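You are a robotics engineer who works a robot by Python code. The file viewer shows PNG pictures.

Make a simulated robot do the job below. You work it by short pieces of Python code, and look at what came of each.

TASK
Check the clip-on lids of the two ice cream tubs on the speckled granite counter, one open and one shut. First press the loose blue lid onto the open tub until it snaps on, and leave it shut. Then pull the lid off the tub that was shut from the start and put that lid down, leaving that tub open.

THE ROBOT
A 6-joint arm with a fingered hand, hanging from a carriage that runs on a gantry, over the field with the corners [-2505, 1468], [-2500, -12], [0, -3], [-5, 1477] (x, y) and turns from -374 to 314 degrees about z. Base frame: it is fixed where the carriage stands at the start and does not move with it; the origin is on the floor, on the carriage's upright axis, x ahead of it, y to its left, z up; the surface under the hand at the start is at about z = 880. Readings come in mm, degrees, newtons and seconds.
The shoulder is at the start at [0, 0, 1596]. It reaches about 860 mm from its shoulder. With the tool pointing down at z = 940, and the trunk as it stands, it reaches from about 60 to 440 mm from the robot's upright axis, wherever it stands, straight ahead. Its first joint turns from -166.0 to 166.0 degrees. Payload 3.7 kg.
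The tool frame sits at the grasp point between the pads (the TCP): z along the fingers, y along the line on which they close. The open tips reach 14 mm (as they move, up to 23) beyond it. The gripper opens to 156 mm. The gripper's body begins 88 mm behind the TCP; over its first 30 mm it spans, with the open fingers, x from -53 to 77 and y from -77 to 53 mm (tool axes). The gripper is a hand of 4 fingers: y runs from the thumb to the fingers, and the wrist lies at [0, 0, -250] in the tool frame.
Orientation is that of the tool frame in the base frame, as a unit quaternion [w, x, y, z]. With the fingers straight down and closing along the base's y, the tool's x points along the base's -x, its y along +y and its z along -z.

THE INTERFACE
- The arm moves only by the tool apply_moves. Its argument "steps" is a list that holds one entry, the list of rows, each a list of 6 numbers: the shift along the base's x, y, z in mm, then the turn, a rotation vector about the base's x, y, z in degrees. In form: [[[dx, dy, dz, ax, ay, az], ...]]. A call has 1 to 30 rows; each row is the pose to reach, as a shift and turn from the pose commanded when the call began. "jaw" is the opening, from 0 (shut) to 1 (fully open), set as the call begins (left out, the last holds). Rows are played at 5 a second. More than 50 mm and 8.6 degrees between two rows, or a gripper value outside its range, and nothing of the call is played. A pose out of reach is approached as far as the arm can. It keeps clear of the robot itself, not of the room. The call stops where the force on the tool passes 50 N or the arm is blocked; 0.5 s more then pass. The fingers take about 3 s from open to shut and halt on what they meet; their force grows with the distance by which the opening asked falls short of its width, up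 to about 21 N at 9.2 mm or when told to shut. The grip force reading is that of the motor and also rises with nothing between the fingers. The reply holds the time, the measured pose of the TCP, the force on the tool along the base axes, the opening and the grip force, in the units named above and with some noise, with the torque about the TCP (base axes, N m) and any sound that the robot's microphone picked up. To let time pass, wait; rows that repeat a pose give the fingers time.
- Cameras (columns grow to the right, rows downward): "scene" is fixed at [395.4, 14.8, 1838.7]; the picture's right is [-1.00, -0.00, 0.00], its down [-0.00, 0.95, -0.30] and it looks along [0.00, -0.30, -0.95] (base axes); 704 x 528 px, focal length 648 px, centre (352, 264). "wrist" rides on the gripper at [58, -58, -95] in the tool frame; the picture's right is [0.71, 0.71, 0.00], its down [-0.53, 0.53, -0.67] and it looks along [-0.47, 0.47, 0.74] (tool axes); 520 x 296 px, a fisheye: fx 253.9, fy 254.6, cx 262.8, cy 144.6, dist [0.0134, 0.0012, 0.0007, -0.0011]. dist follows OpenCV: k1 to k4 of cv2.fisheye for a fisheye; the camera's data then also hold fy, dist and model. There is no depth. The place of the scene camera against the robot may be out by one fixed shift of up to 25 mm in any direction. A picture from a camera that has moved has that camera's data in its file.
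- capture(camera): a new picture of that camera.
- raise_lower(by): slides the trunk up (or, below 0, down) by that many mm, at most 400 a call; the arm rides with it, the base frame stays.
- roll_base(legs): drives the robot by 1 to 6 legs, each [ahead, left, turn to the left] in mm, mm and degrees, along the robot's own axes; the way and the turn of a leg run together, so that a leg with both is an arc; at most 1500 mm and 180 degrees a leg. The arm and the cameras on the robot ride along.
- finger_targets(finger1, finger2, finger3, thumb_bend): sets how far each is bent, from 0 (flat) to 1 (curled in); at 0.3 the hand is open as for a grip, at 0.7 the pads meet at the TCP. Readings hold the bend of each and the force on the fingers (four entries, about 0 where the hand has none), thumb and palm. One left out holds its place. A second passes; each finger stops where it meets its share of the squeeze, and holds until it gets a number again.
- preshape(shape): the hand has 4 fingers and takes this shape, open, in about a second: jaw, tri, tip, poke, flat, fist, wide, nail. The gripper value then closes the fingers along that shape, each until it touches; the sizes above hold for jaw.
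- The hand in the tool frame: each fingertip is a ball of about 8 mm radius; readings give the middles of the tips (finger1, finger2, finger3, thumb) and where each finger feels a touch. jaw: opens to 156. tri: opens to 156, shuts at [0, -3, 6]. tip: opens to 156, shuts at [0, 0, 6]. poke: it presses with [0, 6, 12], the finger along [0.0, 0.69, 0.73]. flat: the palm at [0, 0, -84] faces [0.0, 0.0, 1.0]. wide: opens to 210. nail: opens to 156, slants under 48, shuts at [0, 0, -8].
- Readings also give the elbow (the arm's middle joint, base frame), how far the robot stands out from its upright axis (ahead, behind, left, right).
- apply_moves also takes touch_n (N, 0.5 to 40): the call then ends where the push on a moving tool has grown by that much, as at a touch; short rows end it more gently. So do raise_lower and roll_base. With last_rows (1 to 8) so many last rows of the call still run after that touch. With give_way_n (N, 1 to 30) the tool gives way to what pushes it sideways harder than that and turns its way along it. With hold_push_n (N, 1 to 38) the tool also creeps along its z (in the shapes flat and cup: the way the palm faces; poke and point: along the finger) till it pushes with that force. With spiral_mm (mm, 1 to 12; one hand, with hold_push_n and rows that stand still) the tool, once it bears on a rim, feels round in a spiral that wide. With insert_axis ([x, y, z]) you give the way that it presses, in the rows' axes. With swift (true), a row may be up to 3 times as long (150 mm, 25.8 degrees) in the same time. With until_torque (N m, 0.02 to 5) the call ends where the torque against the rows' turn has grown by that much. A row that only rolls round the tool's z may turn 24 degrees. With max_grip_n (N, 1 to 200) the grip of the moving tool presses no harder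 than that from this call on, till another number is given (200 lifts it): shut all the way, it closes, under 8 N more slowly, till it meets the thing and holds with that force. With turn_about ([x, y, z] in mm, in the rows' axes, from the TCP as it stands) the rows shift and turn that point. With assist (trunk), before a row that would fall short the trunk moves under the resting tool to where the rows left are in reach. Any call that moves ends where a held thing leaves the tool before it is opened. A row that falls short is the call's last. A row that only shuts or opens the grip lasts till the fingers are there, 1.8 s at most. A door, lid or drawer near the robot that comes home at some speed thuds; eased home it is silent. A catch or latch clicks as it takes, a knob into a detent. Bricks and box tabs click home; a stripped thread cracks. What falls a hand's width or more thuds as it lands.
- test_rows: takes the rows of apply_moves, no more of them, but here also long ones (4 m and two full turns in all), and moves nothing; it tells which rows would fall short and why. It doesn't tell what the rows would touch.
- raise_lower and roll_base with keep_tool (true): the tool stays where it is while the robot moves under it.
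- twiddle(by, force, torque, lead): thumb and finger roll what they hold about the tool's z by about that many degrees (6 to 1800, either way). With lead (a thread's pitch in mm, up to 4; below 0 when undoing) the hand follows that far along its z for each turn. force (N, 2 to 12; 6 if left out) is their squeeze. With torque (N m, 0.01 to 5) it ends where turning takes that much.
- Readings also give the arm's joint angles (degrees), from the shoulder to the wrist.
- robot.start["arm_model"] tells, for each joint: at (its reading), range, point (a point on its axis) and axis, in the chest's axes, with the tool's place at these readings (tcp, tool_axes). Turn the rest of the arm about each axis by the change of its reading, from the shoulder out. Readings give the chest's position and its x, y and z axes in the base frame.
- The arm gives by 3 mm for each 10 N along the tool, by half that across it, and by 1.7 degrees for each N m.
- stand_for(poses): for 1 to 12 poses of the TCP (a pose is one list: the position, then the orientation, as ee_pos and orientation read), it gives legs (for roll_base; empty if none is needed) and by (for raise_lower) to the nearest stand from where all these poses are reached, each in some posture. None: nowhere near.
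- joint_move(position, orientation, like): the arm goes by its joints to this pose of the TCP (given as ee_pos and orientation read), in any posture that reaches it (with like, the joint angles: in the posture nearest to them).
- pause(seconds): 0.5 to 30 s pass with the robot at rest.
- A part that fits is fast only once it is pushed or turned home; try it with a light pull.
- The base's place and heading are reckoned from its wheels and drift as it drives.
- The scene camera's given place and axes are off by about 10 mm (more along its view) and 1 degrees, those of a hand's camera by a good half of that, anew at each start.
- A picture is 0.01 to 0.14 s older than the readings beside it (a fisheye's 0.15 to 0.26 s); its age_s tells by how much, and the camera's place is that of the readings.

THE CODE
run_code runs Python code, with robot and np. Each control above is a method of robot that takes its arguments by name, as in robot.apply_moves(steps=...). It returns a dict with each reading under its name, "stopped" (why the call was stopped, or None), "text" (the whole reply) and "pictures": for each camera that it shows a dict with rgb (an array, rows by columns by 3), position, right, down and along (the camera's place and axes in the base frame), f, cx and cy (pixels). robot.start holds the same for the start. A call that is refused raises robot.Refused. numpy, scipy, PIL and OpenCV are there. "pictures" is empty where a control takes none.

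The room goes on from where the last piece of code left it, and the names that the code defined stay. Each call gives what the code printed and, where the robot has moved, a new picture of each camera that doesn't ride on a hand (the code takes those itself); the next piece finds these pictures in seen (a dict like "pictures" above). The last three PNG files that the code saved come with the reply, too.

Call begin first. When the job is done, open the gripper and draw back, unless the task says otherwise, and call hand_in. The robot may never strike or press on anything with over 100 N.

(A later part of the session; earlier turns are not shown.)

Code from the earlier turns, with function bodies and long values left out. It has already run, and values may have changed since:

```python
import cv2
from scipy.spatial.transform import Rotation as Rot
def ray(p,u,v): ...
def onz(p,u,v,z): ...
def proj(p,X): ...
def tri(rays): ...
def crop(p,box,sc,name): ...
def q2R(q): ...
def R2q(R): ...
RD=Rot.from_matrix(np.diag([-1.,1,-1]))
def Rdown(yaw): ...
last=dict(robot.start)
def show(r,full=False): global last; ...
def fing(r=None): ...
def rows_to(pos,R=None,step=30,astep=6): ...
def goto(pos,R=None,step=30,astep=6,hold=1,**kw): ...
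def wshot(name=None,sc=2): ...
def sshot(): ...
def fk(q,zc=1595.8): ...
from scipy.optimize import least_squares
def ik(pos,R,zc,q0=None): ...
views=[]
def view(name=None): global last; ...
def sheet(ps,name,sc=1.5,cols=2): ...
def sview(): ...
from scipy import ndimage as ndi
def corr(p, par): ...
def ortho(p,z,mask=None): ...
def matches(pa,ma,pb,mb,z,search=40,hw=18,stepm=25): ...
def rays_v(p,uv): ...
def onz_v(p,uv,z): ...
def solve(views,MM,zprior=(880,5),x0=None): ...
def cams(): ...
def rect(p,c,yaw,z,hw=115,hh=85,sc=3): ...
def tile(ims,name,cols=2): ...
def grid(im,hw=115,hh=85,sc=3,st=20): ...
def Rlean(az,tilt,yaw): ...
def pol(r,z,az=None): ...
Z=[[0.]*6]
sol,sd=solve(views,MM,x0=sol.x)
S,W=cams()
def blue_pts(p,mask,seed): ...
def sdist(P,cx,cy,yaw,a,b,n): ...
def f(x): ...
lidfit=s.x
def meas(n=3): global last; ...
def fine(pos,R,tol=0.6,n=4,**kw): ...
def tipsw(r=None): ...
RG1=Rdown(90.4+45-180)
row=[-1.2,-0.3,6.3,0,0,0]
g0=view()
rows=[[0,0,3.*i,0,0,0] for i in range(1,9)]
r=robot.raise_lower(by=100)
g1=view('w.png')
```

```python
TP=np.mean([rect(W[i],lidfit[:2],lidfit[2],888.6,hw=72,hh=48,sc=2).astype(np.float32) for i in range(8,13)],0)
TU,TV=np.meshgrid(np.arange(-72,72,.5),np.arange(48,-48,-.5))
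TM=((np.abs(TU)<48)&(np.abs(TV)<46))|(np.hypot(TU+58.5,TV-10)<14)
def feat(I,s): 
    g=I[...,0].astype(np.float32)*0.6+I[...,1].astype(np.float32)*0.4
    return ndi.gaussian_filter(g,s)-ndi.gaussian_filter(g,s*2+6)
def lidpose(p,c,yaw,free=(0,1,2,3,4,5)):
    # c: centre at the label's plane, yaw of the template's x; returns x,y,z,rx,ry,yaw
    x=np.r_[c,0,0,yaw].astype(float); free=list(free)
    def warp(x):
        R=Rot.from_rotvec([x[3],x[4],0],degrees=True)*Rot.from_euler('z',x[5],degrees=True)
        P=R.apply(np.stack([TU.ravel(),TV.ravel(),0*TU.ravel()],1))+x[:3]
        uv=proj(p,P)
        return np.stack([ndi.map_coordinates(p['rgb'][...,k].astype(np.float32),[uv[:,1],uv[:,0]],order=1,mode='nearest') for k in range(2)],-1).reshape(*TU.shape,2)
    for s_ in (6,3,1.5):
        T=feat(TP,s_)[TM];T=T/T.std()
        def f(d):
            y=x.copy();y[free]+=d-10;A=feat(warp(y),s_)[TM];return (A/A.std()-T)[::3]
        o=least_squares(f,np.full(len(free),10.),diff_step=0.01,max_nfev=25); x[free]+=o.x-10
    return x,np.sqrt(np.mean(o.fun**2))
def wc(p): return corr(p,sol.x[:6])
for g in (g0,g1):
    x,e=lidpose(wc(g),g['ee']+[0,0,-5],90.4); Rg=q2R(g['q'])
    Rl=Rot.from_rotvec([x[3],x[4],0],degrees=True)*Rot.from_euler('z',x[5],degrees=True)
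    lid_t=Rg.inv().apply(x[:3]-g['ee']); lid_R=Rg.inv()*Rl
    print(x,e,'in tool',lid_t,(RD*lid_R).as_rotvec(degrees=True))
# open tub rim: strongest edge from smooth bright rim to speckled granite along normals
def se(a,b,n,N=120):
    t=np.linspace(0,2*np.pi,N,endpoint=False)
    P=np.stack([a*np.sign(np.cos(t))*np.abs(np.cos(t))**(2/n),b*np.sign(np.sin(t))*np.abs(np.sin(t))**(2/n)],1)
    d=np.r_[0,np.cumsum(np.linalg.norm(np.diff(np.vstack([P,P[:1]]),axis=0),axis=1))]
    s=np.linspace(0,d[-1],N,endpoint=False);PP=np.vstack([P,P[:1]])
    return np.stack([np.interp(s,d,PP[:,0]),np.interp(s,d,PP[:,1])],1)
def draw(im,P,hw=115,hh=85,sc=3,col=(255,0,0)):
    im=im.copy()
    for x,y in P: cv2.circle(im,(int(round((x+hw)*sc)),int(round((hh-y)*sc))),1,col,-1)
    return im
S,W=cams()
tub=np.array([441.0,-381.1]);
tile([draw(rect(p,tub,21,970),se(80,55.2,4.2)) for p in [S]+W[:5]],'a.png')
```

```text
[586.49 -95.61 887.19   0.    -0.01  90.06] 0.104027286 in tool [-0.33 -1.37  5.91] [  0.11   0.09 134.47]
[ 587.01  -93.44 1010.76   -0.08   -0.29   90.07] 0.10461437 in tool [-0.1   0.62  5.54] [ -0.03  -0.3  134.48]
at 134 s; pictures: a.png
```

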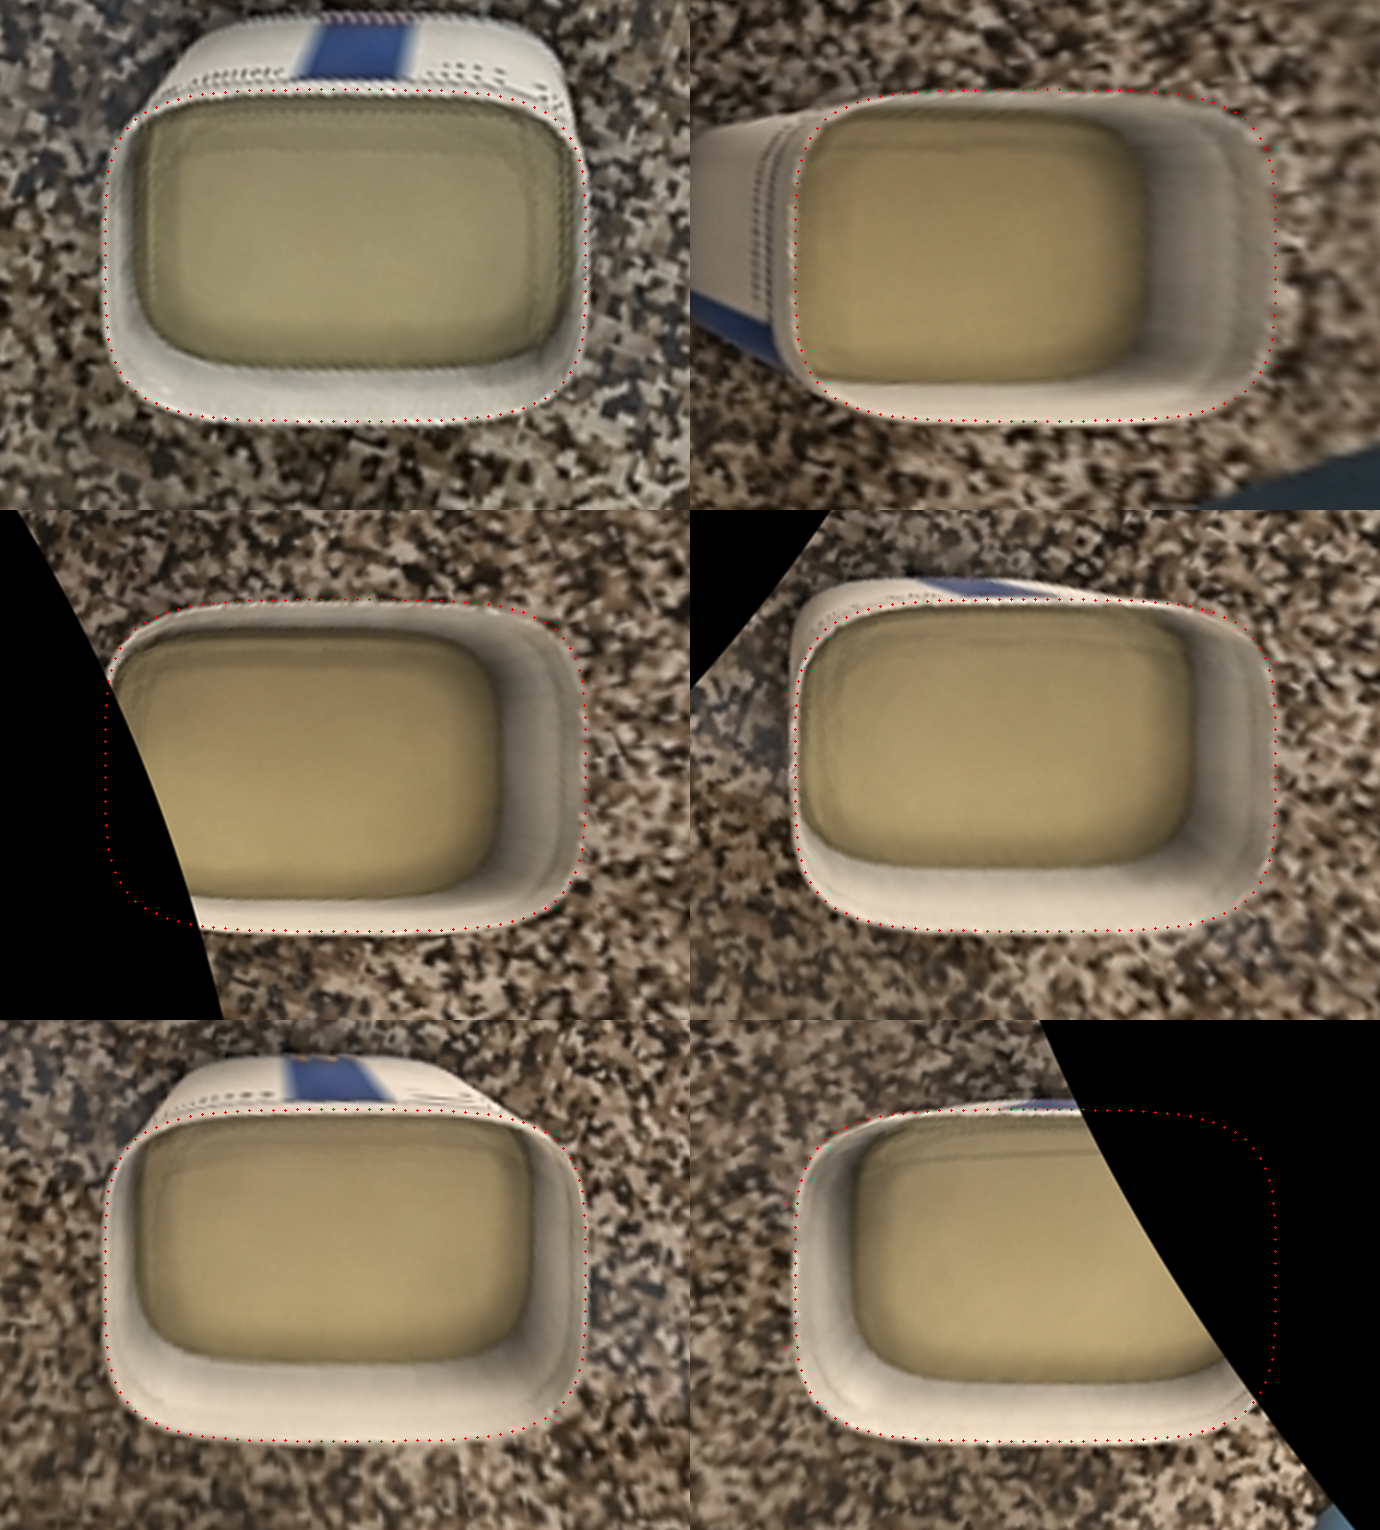

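```python
pos_t=np.mean([q2R(v['q']).inv().apply(v['position']-v['ee']) for v in views],0)
B_t=np.mean([q2R(v['q']).inv().as_matrix()@np.stack([v['right'],v['down'],v['along']],1) for v in views],0)
print(pos_t,B_t)
def nominal(p,ee,R):
    c=dict(p); c['position']=np.array(ee)+R.apply(pos_t); B=R.as_matrix()@B_t; c['right'],c['down'],c['along']=B.T; return wc(c)
def inhand(p,yaw0=134.5):
    x,e=lidpose(nominal(p,[0,0,0],RD),[0,0,-5.7],yaw0); return x,e
for g in (g0,g1): print(inhand(g))
ih,_=inhand(g1)
tub=np.array([441.2,-381.6]); TY=21.0
yawP=TY-ih[5]; RP=Rdown(yawP)
off=Rot.from_euler('z',yawP,degrees=True).apply(ih[:3]); print(yawP,off)
tgt=np.r_[tub-off[:2],1012]
p0=np.array(last['ee_pos']);R0=q2R(last['orientation']); a0=np.arctan2(p0[1],p0[0]);a1=np.arctan2(tgt[1],tgt[0]);r0=np.hypot(*p0[:2]);r1=np.hypot(*tgt[:2])
rv=(RP*R0.inv()).as_rotvec(degrees=True); rows=[]
for t in np.linspace(0,1,25)[1:]:
    s_=t*t*(3-2*t); a=a0+(a1-a0)*s_; rr=r0+(r1-r0)*s_
    rows.append(list(map(float,np.r_[np.array([rr*np.cos(a),rr*np.sin(a),p0[2]+(tgt[2]-p0[2])*s_])-p0,rv*s_])))
t=robot.test_rows(steps=[rows])['text'];print(t)
if 'short' not in t:
    r=robot.apply_moves(steps=[rows+[rows[-1]]*2]); show(r); fing(); print(r['joint angles'])
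    g2=view('w.png'); print(inhand(g2))
```

```text
[ 57.79 -57.91 -95.37] [[ 0.71 -0.53 -0.47]
 [ 0.71  0.53  0.47]
 [-0.   -0.67  0.74]]
(array([ -0.37,  -1.64,  -5.67,   0.07,   0.09, 134.59]), np.float32(0.10408942))
(array([ -0.27,  -1.61,  -5.76,   0.28,  -0.18, 134.52]), np.float32(0.104700886))
-113.52336273463106 [-1.37  0.89 -5.76]
every row is in reach
fingertips at the last pose, as now bent (base frame): [[477.0, -305.0, 1006.0], [520.0, -417.0, 1006.0], [410.0, -459.0, 1006.0], [365.0, -348.0, 1007.0]]
t 139.3 pos [444.5, -383.2, 1011.3] yaw -113.2 zax [0.004, 0.005, -1.0] F [0.0, -1.3, -0.2] M [0.0, 0.0, 0.04] w 152.4 g 6.6 stop None
    ['mean force: [0.01, 0.45, -0.22]', 'touch: [[78.9, 2.4, 5.1], [1.9, 77.9, 4.5], [-79.4, -4.1, 4.9], [-3.3, -81.2, 5.0]]', "joints allow a turn about the tool's z of: [190.0, -150.0]"]
   bend [0.31, 0.31, 0.31, 0.31] ff [6.3, 5.3, 6.0, 0.0, 5.6, 0.0] tips [[84.0, -0.2, 6.3], [-1.2, 84.0, 7.0], [-84.3, -0.9, 6.1], [-0.2, -86.5, 5.5]]
[40.8, 66.2, 0.0, 42.8, 0.8, -109.0, -18.3]
(array([ -0.05,  -1.45,  -5.72,   0.09,   0.05, 134.53]), np.float32(0.18026987))
at 140 s; pictures: scene, w.png
```

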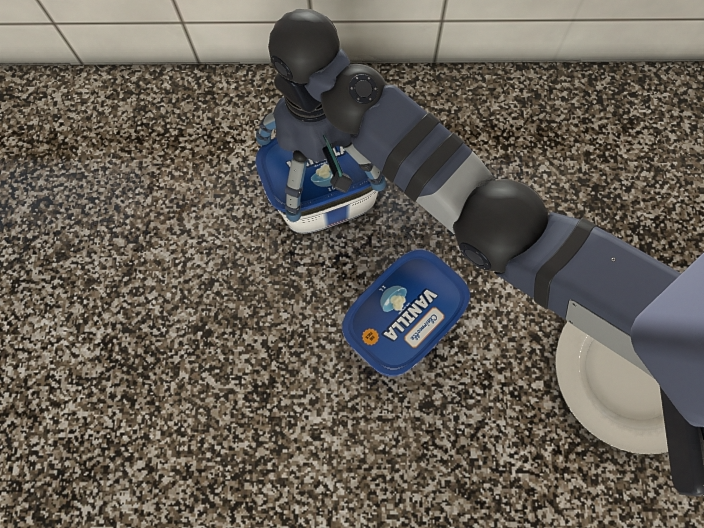

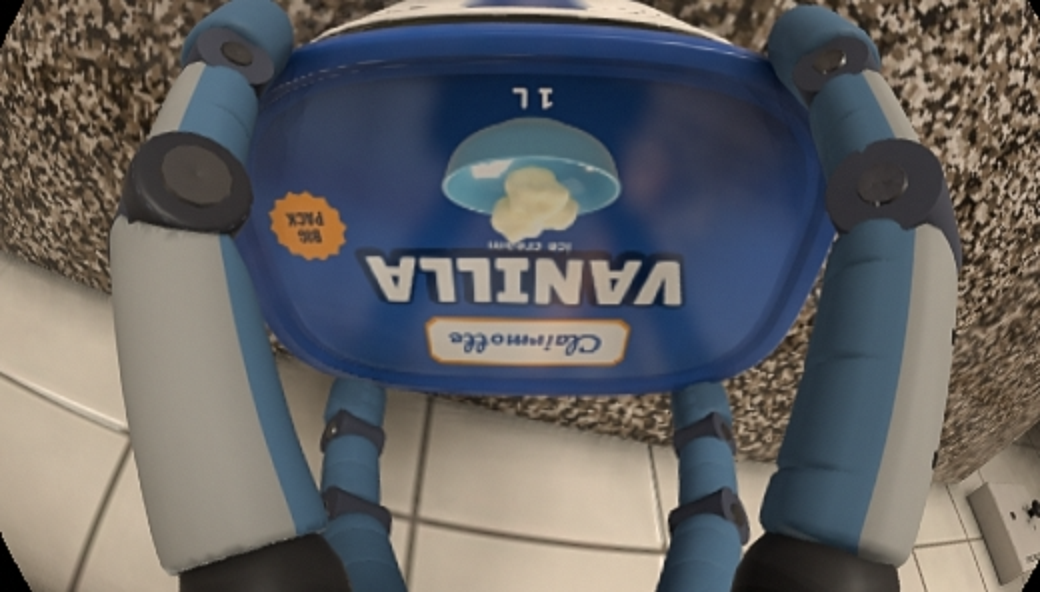

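```python
tg=np.r_[tub-off[:2],989]
r=goto(tg,RP,step=6)
def fine(pos,R,tol=0.7,n=4,**kw):
    for i in range(n):
        meas(3)
        e=np.array(pos)-last['ee_pos']; a=(R*q2R(last['orientation']).inv()).as_rotvec(degrees=True)
        print('  err',e,a)
        if np.linalg.norm(e[:2])<tol and abs(e[2])<1.5 and np.linalg.norm(a)<0.35: break
        row=list(map(float,np.r_[e,a]*0.8)); robot.apply_moves(steps=[[row,row]],**kw)
    else: meas(3)
    show(last)
fine(tg,RP)
sp=corr(sshot(),sol.x[6:12])
zl=last['ee_pos'][2]-5.7+0.8
tile([draw(rect(sp,tub,TY,zl),se(85.6,58.8,3.9)),draw(rect(sp,tub,TY,970),se(80.2,55.6,4.2))],'a.png')
g3=view('w.png')
```

```text
t 141.1 pos [442.9, -381.7, 989.9] yaw -113.7 zax [0.001, -0.004, -1.0] F [0.6, 0.9, 0.0] M [0.02, -0.01, 0.02] w 152.4 g 6.8 stop None
    ['touch: [[79.7, 2.2, 5.0], [3.3, 78.6, 4.5], [-79.5, -3.6, 5.5], [-2.3, -80.4, 3.9]]', "joints allow a turn about the tool's z of: [190.0, -150.0]"]
  err [-0.33 -0.89 -1.  ] [0.25 0.03 0.15]
  err [ 0.57 -0.89  0.2 ] [0.25 0.03 0.15]
  err [-0.23  1.71  0.17] [-0.16 -0.38  0.15]
  err [-0.63 -0.39  0.23] [-0.38  0.16  0.15]
t 150.7 pos [443.1, -382.2, 988.7] yaw -113.3 zax [0.002, -0.006, -1.0] F [0.0, 0.3, -1.1] M [-0.03, -0.01, 0.01] w 152.1 g 7.0 stop None
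    ['mean force: [-0.29, -0.01, 0.05]', 'touch: [[78.8, 2.1, 5.3], [2.7, 78.2, 5.0], [-79.1, -4.4, 4.1], [-2.8, -81.2, 5.1]]']
at 151 s; pictures: scene, a.png, w.png
```

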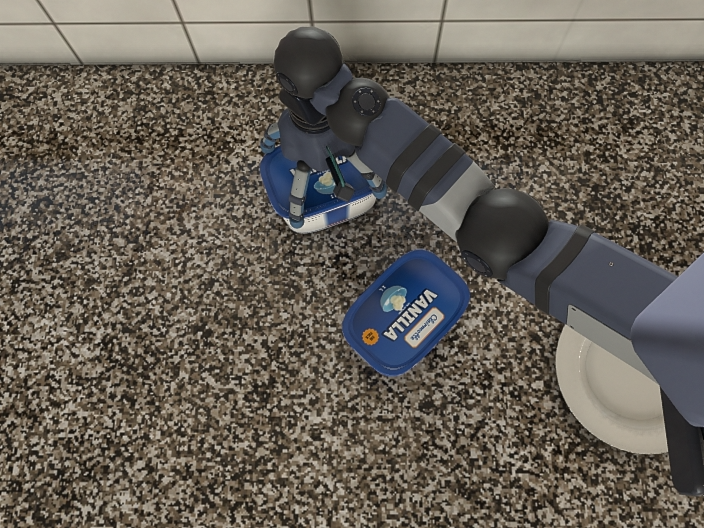

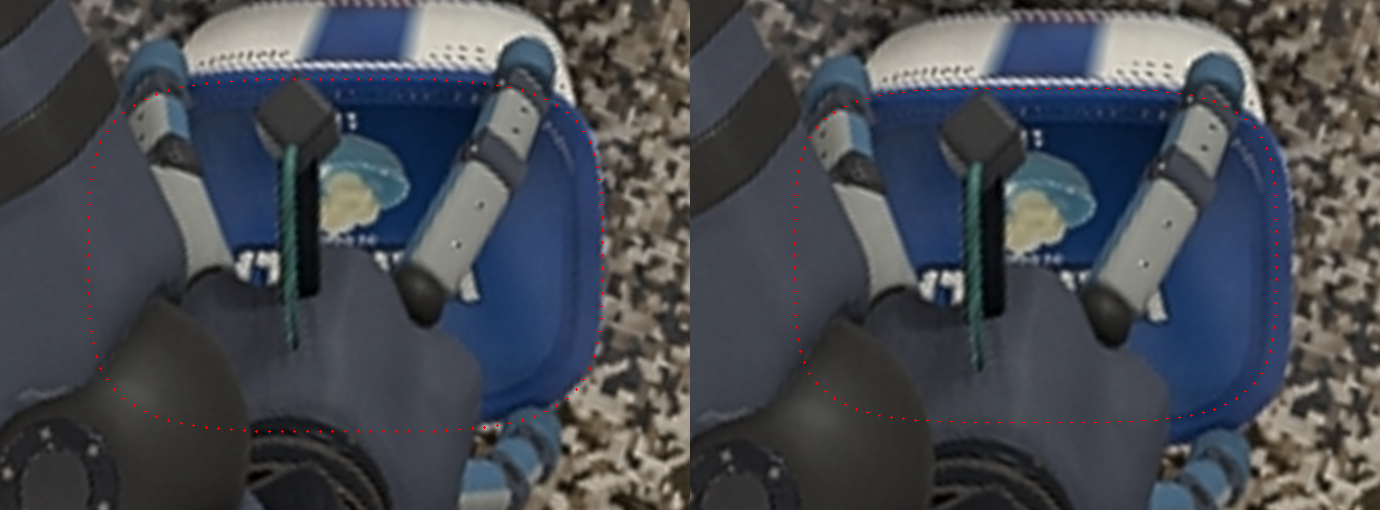

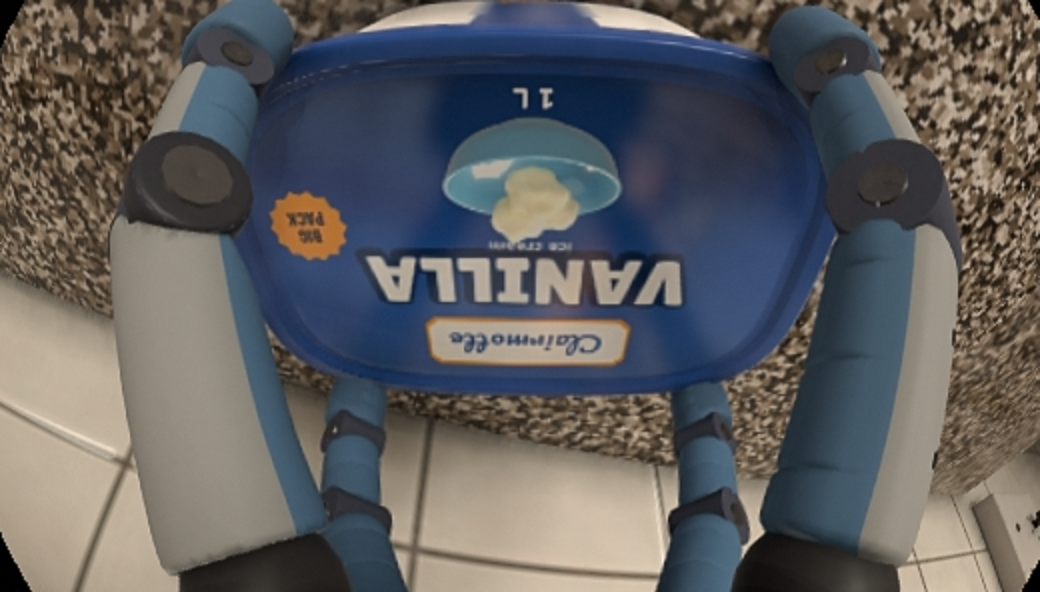

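```python
r=robot.raise_lower(by=-14,touch_n=3); show(r); fing()
r=robot.pause(seconds=0.8); show(r)
g4=view('w.png'); print(inhand(g4))
sp=corr(sshot(),sol.x[6:12])
zl=last['ee_pos'][2]-5.7+0.8
tile([draw(rect(sp,tub,TY,zl),se(85.6,58.8,3.9)),draw(rect(sp,tub,TY,970),se(80.2,55.6,4.2))],'a.png')
```

```text
t 153.0 pos [442.3, -381.9, 976.0] yaw -113.3 zax [0.001, -0.004, -1.0] F [0.8, -0.7, 0.6] M [0.05, 0.09, -0.05] w 152.1 g 6.8 stop the force on the tool changed by as much as was asked; the commanded pose is now the measured one
    ['touch: [[79.3, 2.2, 4.7], [2.4, 78.5, 5.1], [-78.4, -3.6, 4.6], [-2.6, -80.8, 3.6]]', 'stopped: the force on the tool changed by as much as was asked; the commanded pose is now the measured one']
   bend [0.31, 0.31, 0.31, 0.31] ff [6.2, 5.4, 6.1, 0.0, 5.2, 0.1] tips [[84.0, -0.2, 6.3], [-0.7, 82.7, 7.3], [-84.3, -0.9, 6.1], [-0.2, -86.5, 5.5]]
t 153.8 pos [442.3, -381.9, 976.0] yaw -113.3 zax [0.001, -0.004, -1.0] F [-0.1, -0.3, 0.5] M [0.04, 0.03, -0.02] w 152.1 g 6.9 stop None
    ['mean force: [0.22, -0.47, 0.82]', 'touch: [[78.7, 2.0, 5.3], [2.2, 79.7, 4.5], [-79.3, -3.7, 5.2], [-3.0, -81.7, 4.2]]']
(array([ -0.12,  -1.33,  -5.52,  -0.06,   0.03, 134.46]), np.float32(0.18228777))
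at 154 s; pictures: scene, w.png, a.png
```

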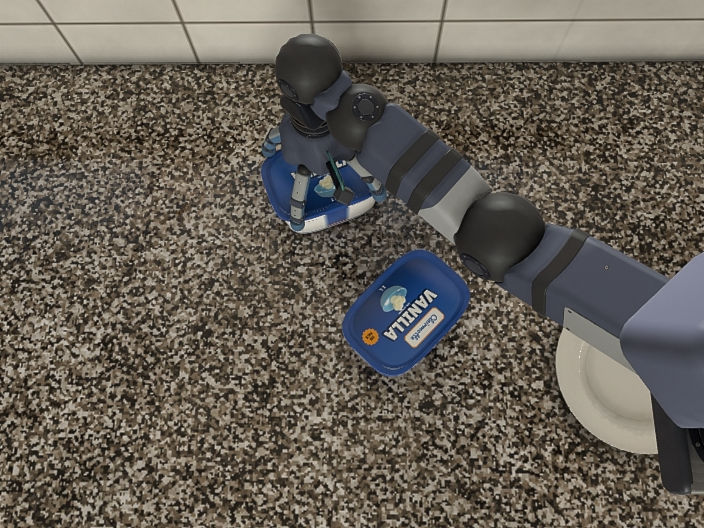

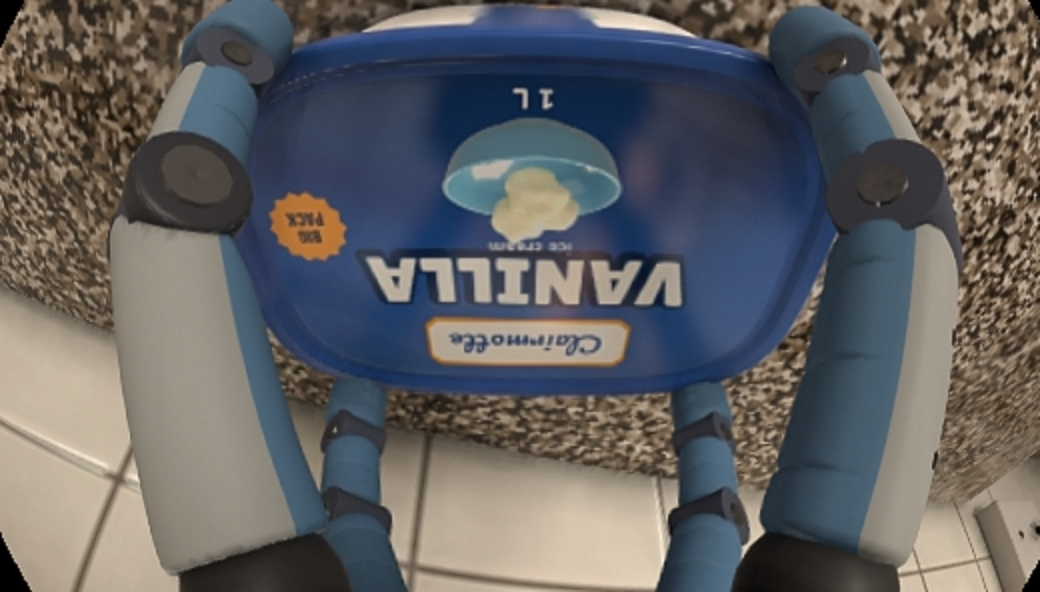

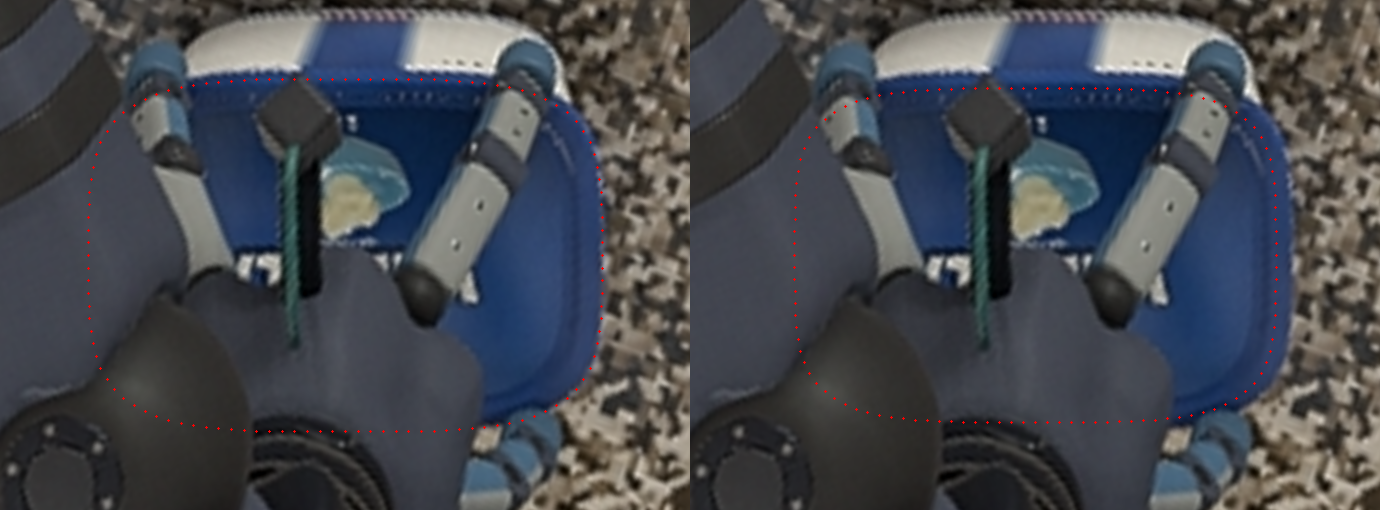

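```python
S,W=cams()
for i in (0,1,5):
    print(i,lidpose(W[i],[323,-178,970],46+180,free=(0,1,2,5)))
print('S',lidpose(S,[323,-178,969],226,free=(0,1,5)))
r=robot.apply_moves(steps=[Z*8],jaw=0.92); show(r); fing()
g5=view('w.png'); print(lidpose(wc(g5),[441,-381,971],TY))
```

```text
0 (array([ 325.32, -179.71,  972.09,    0.  ,    0.  ,  225.91]), np.float32(0.37029713))
1 (array([ 325.49, -179.98,  972.38,    0.  ,    0.  ,  226.09]), np.float32(0.1939884))
5 (array([ 326.03, -179.56,  971.8 ,    0.  ,    0.  ,  226.01]), np.float32(0.20470375))
S (array([ 325.46, -179.5 ,  969.  ,    0.  ,    0.  ,  226.03]), np.float32(0.15570079))
t 157.6 pos [442.3, -381.9, 975.7] yaw -113.3 zax [0.002, -0.006, -1.0] F [1.0, -0.3, -1.4] M [0.0, 0.0, -0.01] w 194.6 g 0.1 stop None
    ['mean force: [-0.06, -0.06, 0.23]', "joints allow a turn about the tool's z of: [190.0, -150.0]", 'heard: snap']
   bend [0.15, 0.14, 0.15, 0.09] ff [0.0, 0.1, 0.1, 0.0, 0.0, 0.0] tips [[103.7, 0.7, -5.7], [0.1, 105.3, -5.7], [-104.7, 0.1, -5.6], [0.1, -104.8, -7.4]]
(array([ 442.07, -381.73,  971.14,   -0.04,    0.2 ,   21.23]), np.float32(0.18126094))
at 158 s; pictures: scene, w.png
```

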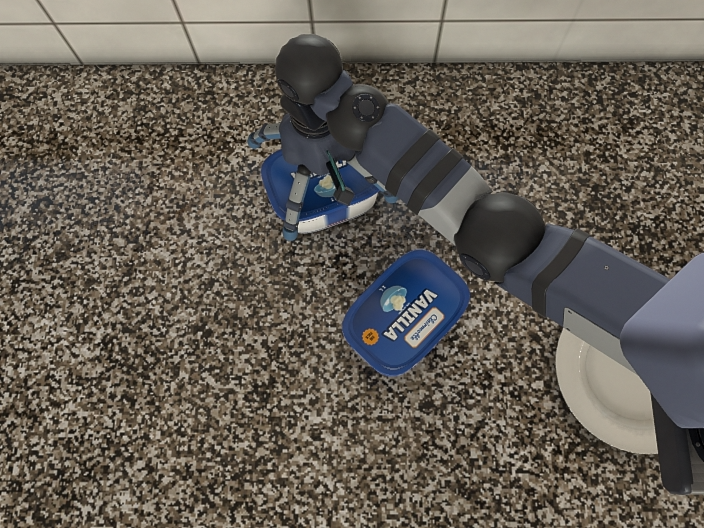

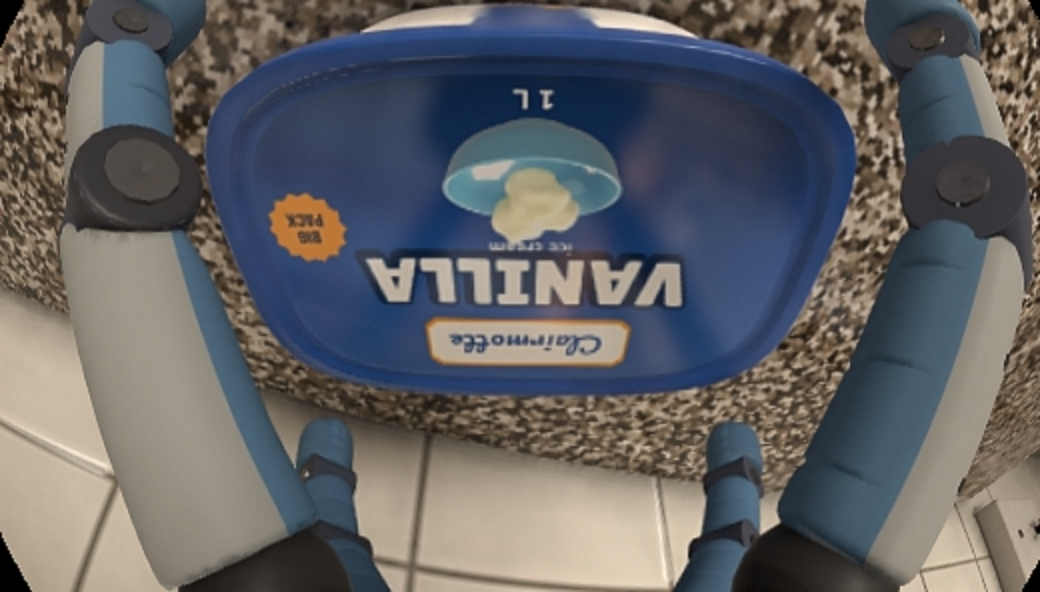

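```python
r=robot.raise_lower(by=26); show(r)
r=robot.apply_moves(steps=[Z*8],jaw=0.58,max_grip_n=200); show(r); fing()
r=robot.raise_lower(by=-22,touch_n=4); show(r); print(tipsw())
r=robot.apply_moves(steps=[Z*12],hold_push_n=20); show(r); fing(); print(tipsw())
g6=view('w.png')
r=robot.raise_lower(by=30); show(r)
r=robot.apply_moves(steps=[Z*8],jaw=1.0); show(r)
g7=view('a.png'); print(lidpose(wc(g7),[441,-381,971],TY))
```

```text
t 159.3 pos [442.3, -382.9, 1002.1] yaw -113.3 zax [0.002, -0.006, -1.0] F [0.6, 0.5, -0.6] M [0.01, 0.01, -0.04] w 194.6 g 0.0 stop None
t 162.6 pos [442.2, -382.8, 1002.5] yaw -113.3 zax [0.002, -0.006, -1.0] F [0.1, 0.2, -0.7] M [-0.03, -0.01, 0.0] w 119.2 g 0.1 stop None
    ['mean force: [-0.13, 0.04, 0.07]', "joints allow a turn about the tool's z of: [190.0, -150.0]"]
   bend [0.39, 0.39, 0.39, 0.4] ff [0.0, 0.0, 0.0, 0.0, 0.1, 0.0] tips [[68.6, 0.7, 6.2], [0.7, 67.8, 6.2], [-69.0, -0.3, 5.9], [0.5, -68.7, 5.2]]
t 164.4 pos [442.3, -383.4, 987.1] yaw -113.3 zax [0.002, -0.003, -1.0] F [0.5, 0.6, 0.6] M [0.05, -0.03, 0.0] w 121.3 g 0.1 stop the force on the tool changed by as much as was asked; the commanded pose is now the measured one
    ['touch: [[73.0, 0.1, 15.0], -, -, -]', 'stopped: the force on the tool changed by as much as was asked; the commanded pose is now the measured one']
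[[ 470.04 -320.67  980.75]
 [ 504.88 -409.55  981.13]
 [ 414.79 -446.69  981.35]
 [ 379.39 -355.83  981.67]]
t 167.3 pos [444.1, -383.8, 987.3] yaw -113.2 zax [0.004, -0.007, -1.0] F [-5.1, 3.8, 19.7] M [0.12, 0.05, 0.04] w 121.9 g 0.1 stop None
    ['mean force: [-4.16, 2.99, 18.6]', 'touch: [[73.7, -1.3, 14.1], [1.1, 73.0, 15.5], [-73.2, -2.2, 15.4], -]', "joints allow a turn about the tool's z of: [190.0, -150.0]"]
   bend [0.39, 0.39, 0.39, 0.39] ff [9.6, 0.5, 8.9, 0.0, 0.2, 0.0] tips [[68.8, 1.9, 5.3], [0.9, 69.2, 5.8], [-69.3, 0.9, 5.8], [0.5, -68.7, 5.2]]
[[ 472.93 -321.33  981.71]
 [ 508.1  -410.23  981.96]
 [ 417.7  -447.91  981.81]
 [ 381.16 -356.36  981.64]]
t 168.9 pos [443.0, -382.2, 1007.5] yaw -113.2 zax [0.002, -0.003, -1.0] F [0.2, 0.6, 1.0] M [0.02, -0.01, -0.01] w 121.2 g 0.0 stop None
t 172.2 pos [443.0, -382.2, 1007.6] yaw -113.2 zax [0.002, -0.003, -1.0] F [-0.1, 0.1, 0.4] M [0.05, -0.03, 0.0] w 209.1 g 0.0 stop None
    ['mean force: [0.0, 0.06, -0.07]', "joints allow a turn about the tool's z of: [190.0, -150.0]"]
(array([ 441.36, -381.62,  970.8 ,   -0.04,    0.19,   21.14]), np.float32(0.15012215))
at 173 s; pictures: scene, w.png, a.png
```

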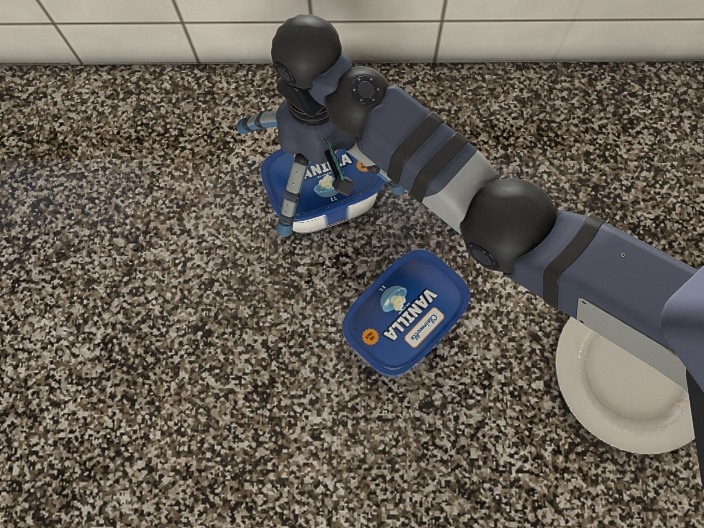

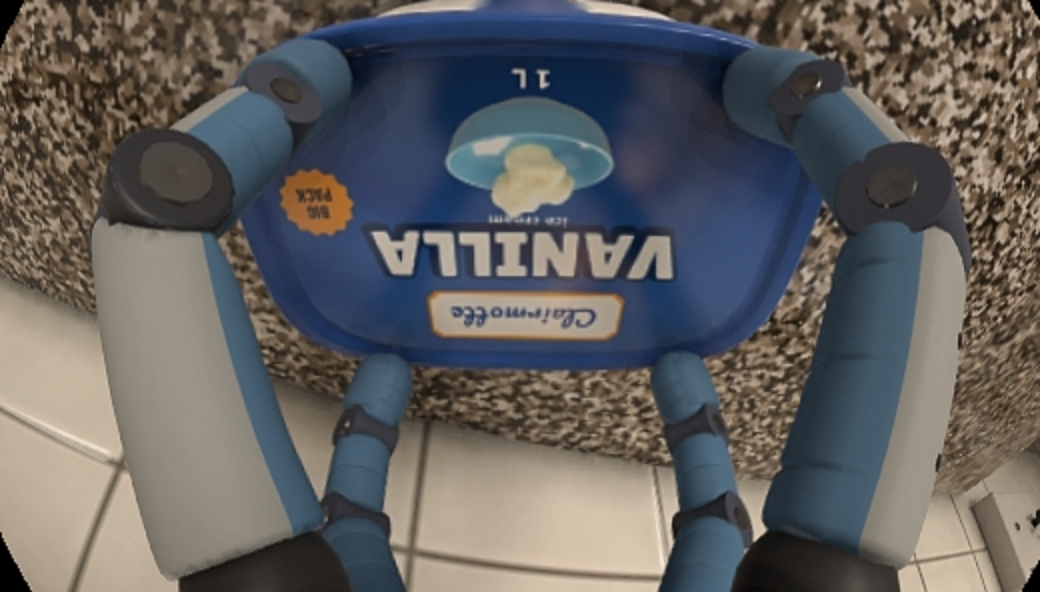

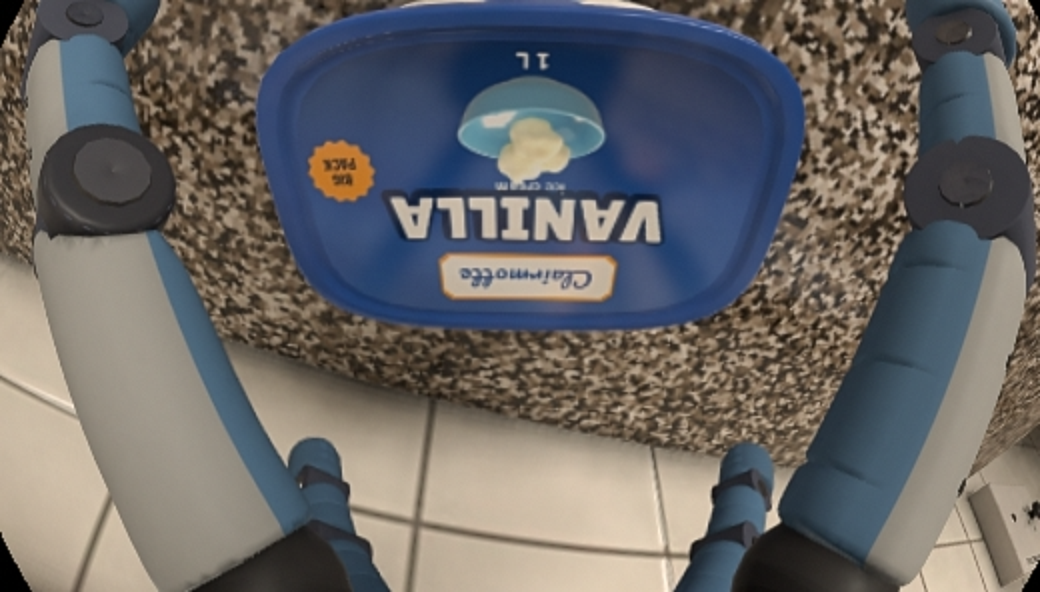

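```python
T2=np.array([325.5,-179.7]); AZ2=np.degrees(np.arctan2(T2[1],T2[0])); R2=Rdown(46-134.5)
def st(): print('   joints',last['joint angles'],'zc',last['chest position'][2])
r=robot.raise_lower(by=35); show(r)
r=goto(pol(578,1042,AZ2),R2,step=25); st()
for dz,rr in ((35,550),(55,505),(60,430),(55,372)):
    zc=last['chest position'][2]+dz
    print(ik(np.array(last['ee_pos']),R2,zc,last['joint angles'])[:2],ik(pol(rr,1042,AZ2),R2,zc,last['joint angles'])[:2])
    r=robot.raise_lower(by=dz,keep_tool=True); show(r); st()
    r=goto(pol(rr,1042,AZ2),R2,step=25); st()
h0=view('w.png'); print(lidpose(wc(h0),[325,-180,971],226))
```

```text
t 173.8 pos [442.5, -382.1, 1042.2] yaw -113.2 zax [0.002, -0.003, -1.0] F [0.2, 0.3, -0.6] M [-0.02, 0.0, -0.02] w 209.1 g 0.0 stop None
t 175.4 pos [507.7, -283.3, 1040.2] yaw -88.5 zax [0.001, -0.001, -1.0] F [-0.1, -0.6, 0.0] M [-0.02, 0.03, -0.02] w 209.1 g 0.1 stop None
    ["joints allow a turn about the tool's z of: [200.0, -140.0]"]
   joints [29.1, 61.8, 0.0, 44.9, -0.2, -106.5, -30.2] zc 1377.9
(array([  29.17,   60.94,    0.  ,   39.12,   -0.01, -100.06,  -30.66]), np.float64(2.562886134721331e-12)) (array([  28.9 ,   52.  ,    0.  ,   58.64,   -0.  , -110.64,  -30.4 ]), np.float64(3.8454009403358396e-13))
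t 176.7 pos [507.6, -283.3, 1040.1] yaw -88.5 zax [0.001, -0.001, -1.0] F [0.6, -0.2, 0.5] M [0.0, 0.01, 0.0] w 209.1 g 0.1 stop None
   joints [29.1, 60.4, 0.0, 40.3, -0.2, -100.6, -30.1] zc 1413.5
t 177.5 pos [481.1, -264.2, 1041.1] yaw -88.5 zax [0.003, -0.003, -1.0] F [0.0, -0.5, -0.5] M [0.01, 0.04, -0.03] w 209.1 g 0.1 stop None
    ["joints allow a turn about the tool's z of: [200.0, -140.0]"]
   joints [28.8, 51.5, 0.0, 59.5, -0.1, -110.7, -30.0] zc 1413.5
(array([  28.78,   49.66,    0.  ,   51.28,   -0.01, -100.94,  -30.27]), np.float64(9.48260928509287e-13)) (array([  28.9 ,   39.83,    0.  ,   71.08,   -0.  , -110.92,  -30.4 ]), np.float64(2.3461619747652776e-13))
t 178.8 pos [481.1, -264.2, 1040.8] yaw -88.5 zax [0.001, -0.001, -1.0] F [-0.4, 1.1, 0.5] M [0.01, -0.02, 0.02] w 209.1 g 0.0 stop None
   joints [28.8, 49.7, 0.0, 51.4, -0.2, -101.0, -29.9] zc 1467.2
t 179.6 pos [440.6, -245.5, 1041.9] yaw -88.7 zax [0.007, -0.004, -1.0] F [0.0, 0.3, -0.3] M [0.03, 0.0, -0.02] w 209.1 g 0.0 stop None
    ["joints allow a turn about the tool's z of: [200.0, -140.0]"]
   joints [29.2, 39.5, 0.0, 72.2, -0.1, -111.3, -30.3] zc 1467.1
(array([ 29.13,  38.01,   0.  ,  61.86,  -0.01, -99.87, -30.62]), np.float64(4.684063045180956e-13)) (array([  28.9 ,   23.83,    0.  ,   86.98,   -0.  , -110.81,  -30.4 ]), np.float64(7.580693359381299e-13))
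t 181.2 pos [441.1, -245.6, 1041.2] yaw -88.9 zax [0.003, 0.0, -1.0] F [-0.6, 0.8, 0.7] M [-0.02, 0.02, 0.02] w 209.1 g 0.1 stop None
   joints [29.1, 38.1, 0.0, 61.8, -0.2, -99.8, -30.1] zc 1525.3
t 182.1 pos [378.5, -208.7, 1043.7] yaw -88.1 zax [0.003, -0.003, -1.0] F [0.0, -0.4, -0.2] M [0.0, 0.03, 0.0] w 209.1 g 0.0 stop None
    ["joints allow a turn about the tool's z of: [200.0, -140.0]"]
   joints [28.8, 24.0, 0.0, 86.9, -0.1, -110.6, -30.5] zc 1525.4
(array([  28.87,   22.94,    0.  ,   77.28,   -0.01, -100.22,  -30.37]), np.float64(2.657720790009643e-13)) (array([  28.9 ,   12.29,    0.  ,   93.  ,   -0.  , -105.28,  -30.4 ]), np.float64(9.05568885952336e-14))
t 183.6 pos [377.6, -208.8, 1040.9] yaw -88.4 zax [-0.001, 0.001, -1.0] F [0.0, -0.5, -0.3] M [-0.03, 0.02, 0.01] w 209.1 g 0.1 stop None
   joints [28.9, 23.0, 0.0, 76.1, -0.2, -99.3, -30.4] zc 1583.6
t 184.7 pos [325.7, -179.8, 1043.6] yaw -88.4 zax [0.0, 0.0, -1.0] F [-0.6, 0.6, -0.7] M [0.01, 0.06, 0.0] w 209.1 g 0.1 stop None
    ["joints allow a turn about the tool's z of: [200.0, -140.0]"]
   joints [28.8, 12.3, 0.0, 92.6, -0.2, -104.9, -30.4] zc 1583.5
(array([ 326.61, -177.83,  971.77,   -0.2 ,    0.12,  226.02]), np.float32(0.118140854))
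at 185 s; pictures: scene, w.png
```

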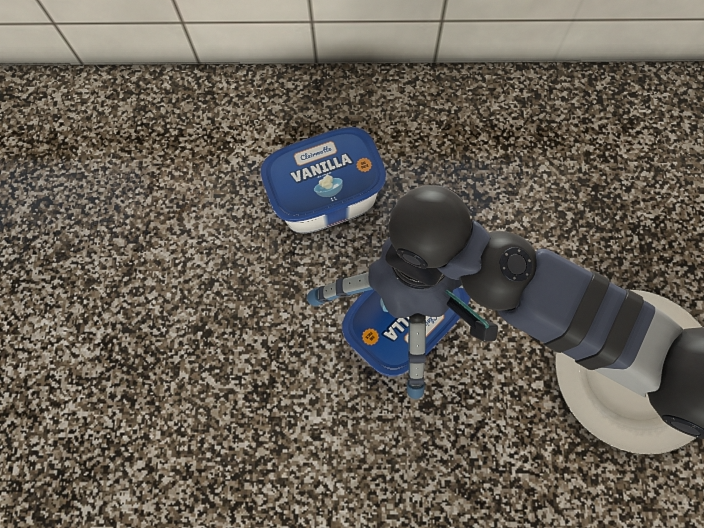

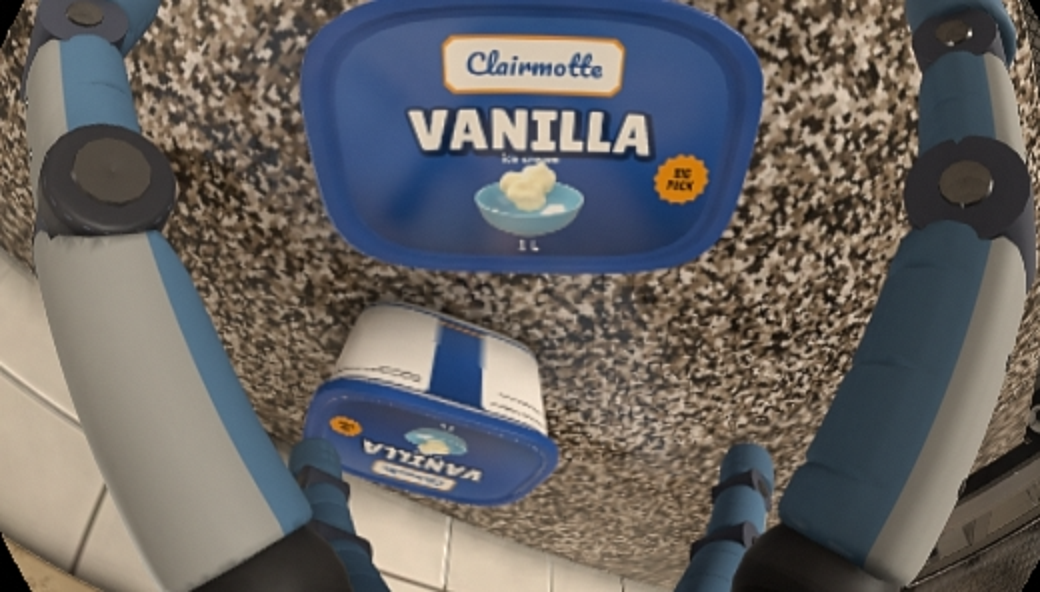

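```python
T2=np.array([325.8,-179.4])
r=robot.apply_moves(steps=[Z*4],jaw=0.87); 
r=robot.raise_lower(by=-50); show(r)
fine(np.r_[T2,993],R2,tol=0.9,n=3)
h1=view(); print(lidpose(wc(h1),[325,-180,971],226)); print(lidpose(nominal(h1,[0,0,0],RD),[0,0,-22],134.5+180))
r=robot.raise_lower(by=975.8-last['ee_pos'][2],touch_n=4); show(r)
r=robot.apply_moves(steps=[Z*12],jaw=0.6,max_grip_n=12); show(r); fing(); print(tipsw())
h2=view('w.png'); print(lidpose(nominal(h2,[0,0,0],RD),[0,0,-5],134.5+180))
```

```text
t 188.0 pos [324.9, -179.1, 993.5] yaw -88.4 zax [-0.001, -0.001, -1.0] F [0.4, 0.0, 0.0] M [0.02, 0.04, -0.02] w 184.6 g 0.0 stop None
  err [ 0.97 -0.3  -0.2 ] [ 0.08 -0.08 -0.12]
  err [-0.63  0.07  1.1 ] [ 0.08 -0.08 -0.12]
t 191.5 pos [326.43, -179.47, 991.9] yaw -88.4 zax [-0.001, -0.001, -1.0] F [-0.6, -1.0, 0.3] M [0.01, 0.02, -0.01] w 184.6 g 0.1 stop None
    ['mean force: [-0.24, 0.15, -0.11]']
(array([ 325.85, -177.67,  970.92,   -0.02,    0.05,  226.  ]), np.float32(0.15053584))
(array([ -0.17,  -1.03, -20.52,   0.1 ,  -0.04, 314.29]), np.float32(0.15053025))
t 193.7 pos [326.9, -179.1, 976.8] yaw -88.4 zax [-0.001, -0.001, -1.0] F [-0.4, 0.1, 0.8] M [-0.01, 0.01, -0.02] w 184.6 g 0.1 stop None
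t 197.1 pos [328.4, -181.1, 975.9] yaw -88.2 zax [-0.001, -0.001, -1.0] F [2.3, 0.4, 1.0] M [-0.01, 0.03, 0.05] w 150.7 g 12.0 stop None
    ['mean force: [1.2, 0.49, 0.91]', 'touch: [[79.2, 0.8, 5.1], [1.4, 77.2, 4.6], [-76.8, -1.8, 6.1], [-2.8, -81.7, 4.8]]', "joints allow a turn about the tool's z of: [200.0, -140.0]"]
   bend [0.32, 0.32, 0.32, 0.31] ff [12.0, 11.9, 10.7, 0.1, 8.8, 0.0] tips [[83.1, -1.5, 7.2], [-2.5, 82.3, 7.4], [-83.2, -0.4, 7.6], [0.0, -87.3, 4.7]]
[[ 324.31  -98.1   968.59]
 [ 410.73 -181.05  968.39]
 [ 330.58 -264.28  968.42]
 [ 241.14 -183.82  971.33]]
(array([ -0.18,  -1.9 ,  -5.08,   0.14,   0.02, 314.27]), np.float32(0.16071187))
at 198 s; pictures: scene, w.png
```

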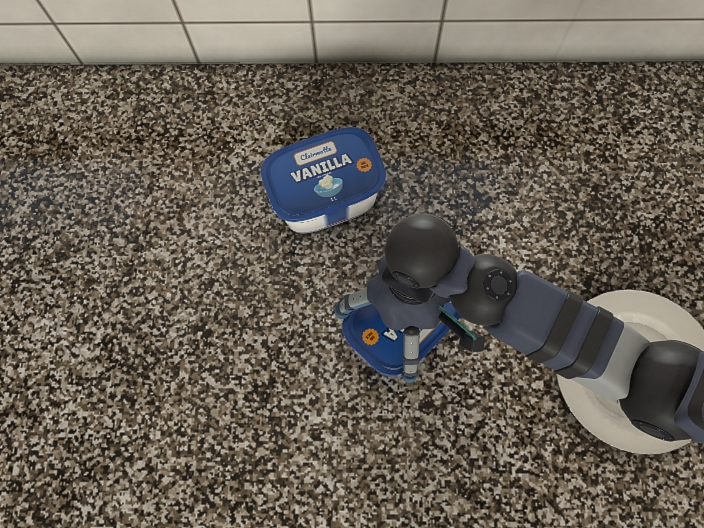

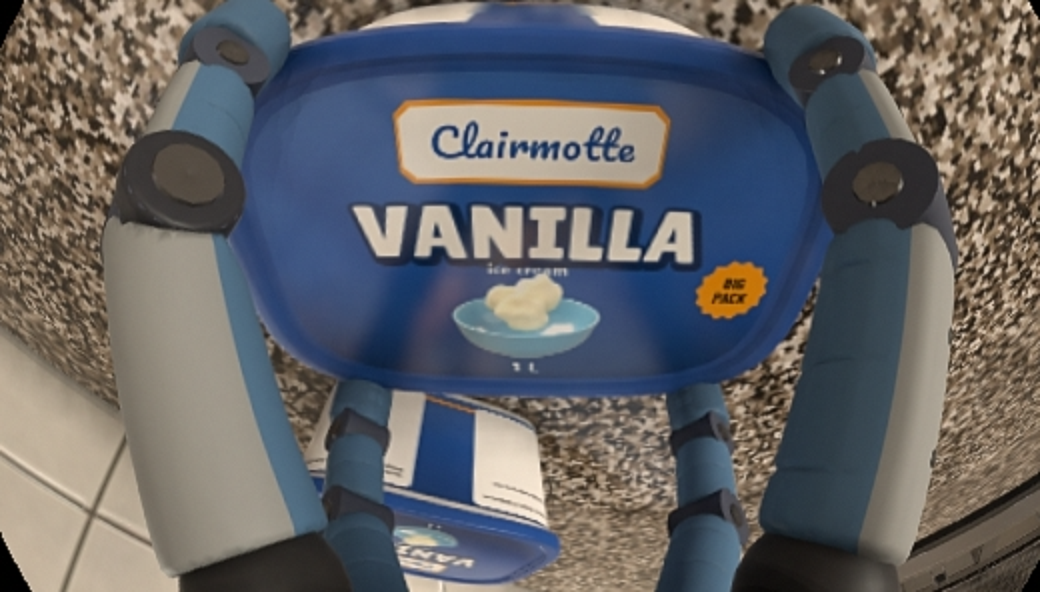

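```python
for i in range(6):
    r=robot.apply_moves(steps=[[[0,0,1.,0,0,0]]*4]); last=r
    print(r['ee_pos'],r.get('mean force'),r['moment'],r['finger forces'],[l for l in r['text'].split('\n') if 'heard' in l],r['stopped'])
h3=view('w.png'); print(lidpose(nominal(h3,[0,0,0],RD),[0,0,-5],134.5+180))
```

```text
[328.2, -179.2, 977.1] [1.99, -0.14, 0.17] [-0.05, 0.01, 0.07] [12.6, 12.8, 10.8, 0.0, 9.1, 0.0] [] None
[325.7, -181.0, 976.6] [1.05, 0.75, -2.26] [-0.02, 0.08, 0.0] [13.5, 13.0, 10.2, 0.1, 9.4, 0.0] [] None
[325.3, -180.9, 977.0] [0.07, -0.15, -4.81] [-0.01, 0.08, 0.03] [13.7, 13.4, 11.0, 0.0, 9.8, 0.1] [] None
[325.4, -180.9, 976.9] [-0.1, -0.15, -5.04] [-0.02, 0.06, -0.01] [13.9, 13.9, 10.2, 0.0, 9.9, 0.1] [] None
[326.2, -180.7, 977.8] [0.01, 0.43, -5.72] [-0.02, -0.03, 0.0] [14.1, 14.1, 10.3, 0.0, 10.3, 0.1] [] None
[326.3, -179.7, 979.3] [0.11, 0.08, -5.68] [-0.04, 0.01, -0.02] [14.0, 14.2, 10.3, 0.1, 10.2, 0.0] [] None
(array([ -0.4 ,  -2.27,  -6.16,   0.48,   0.1 , 314.26]), np.float32(0.16317604))
at 206 s; pictures: scene, w.png
```

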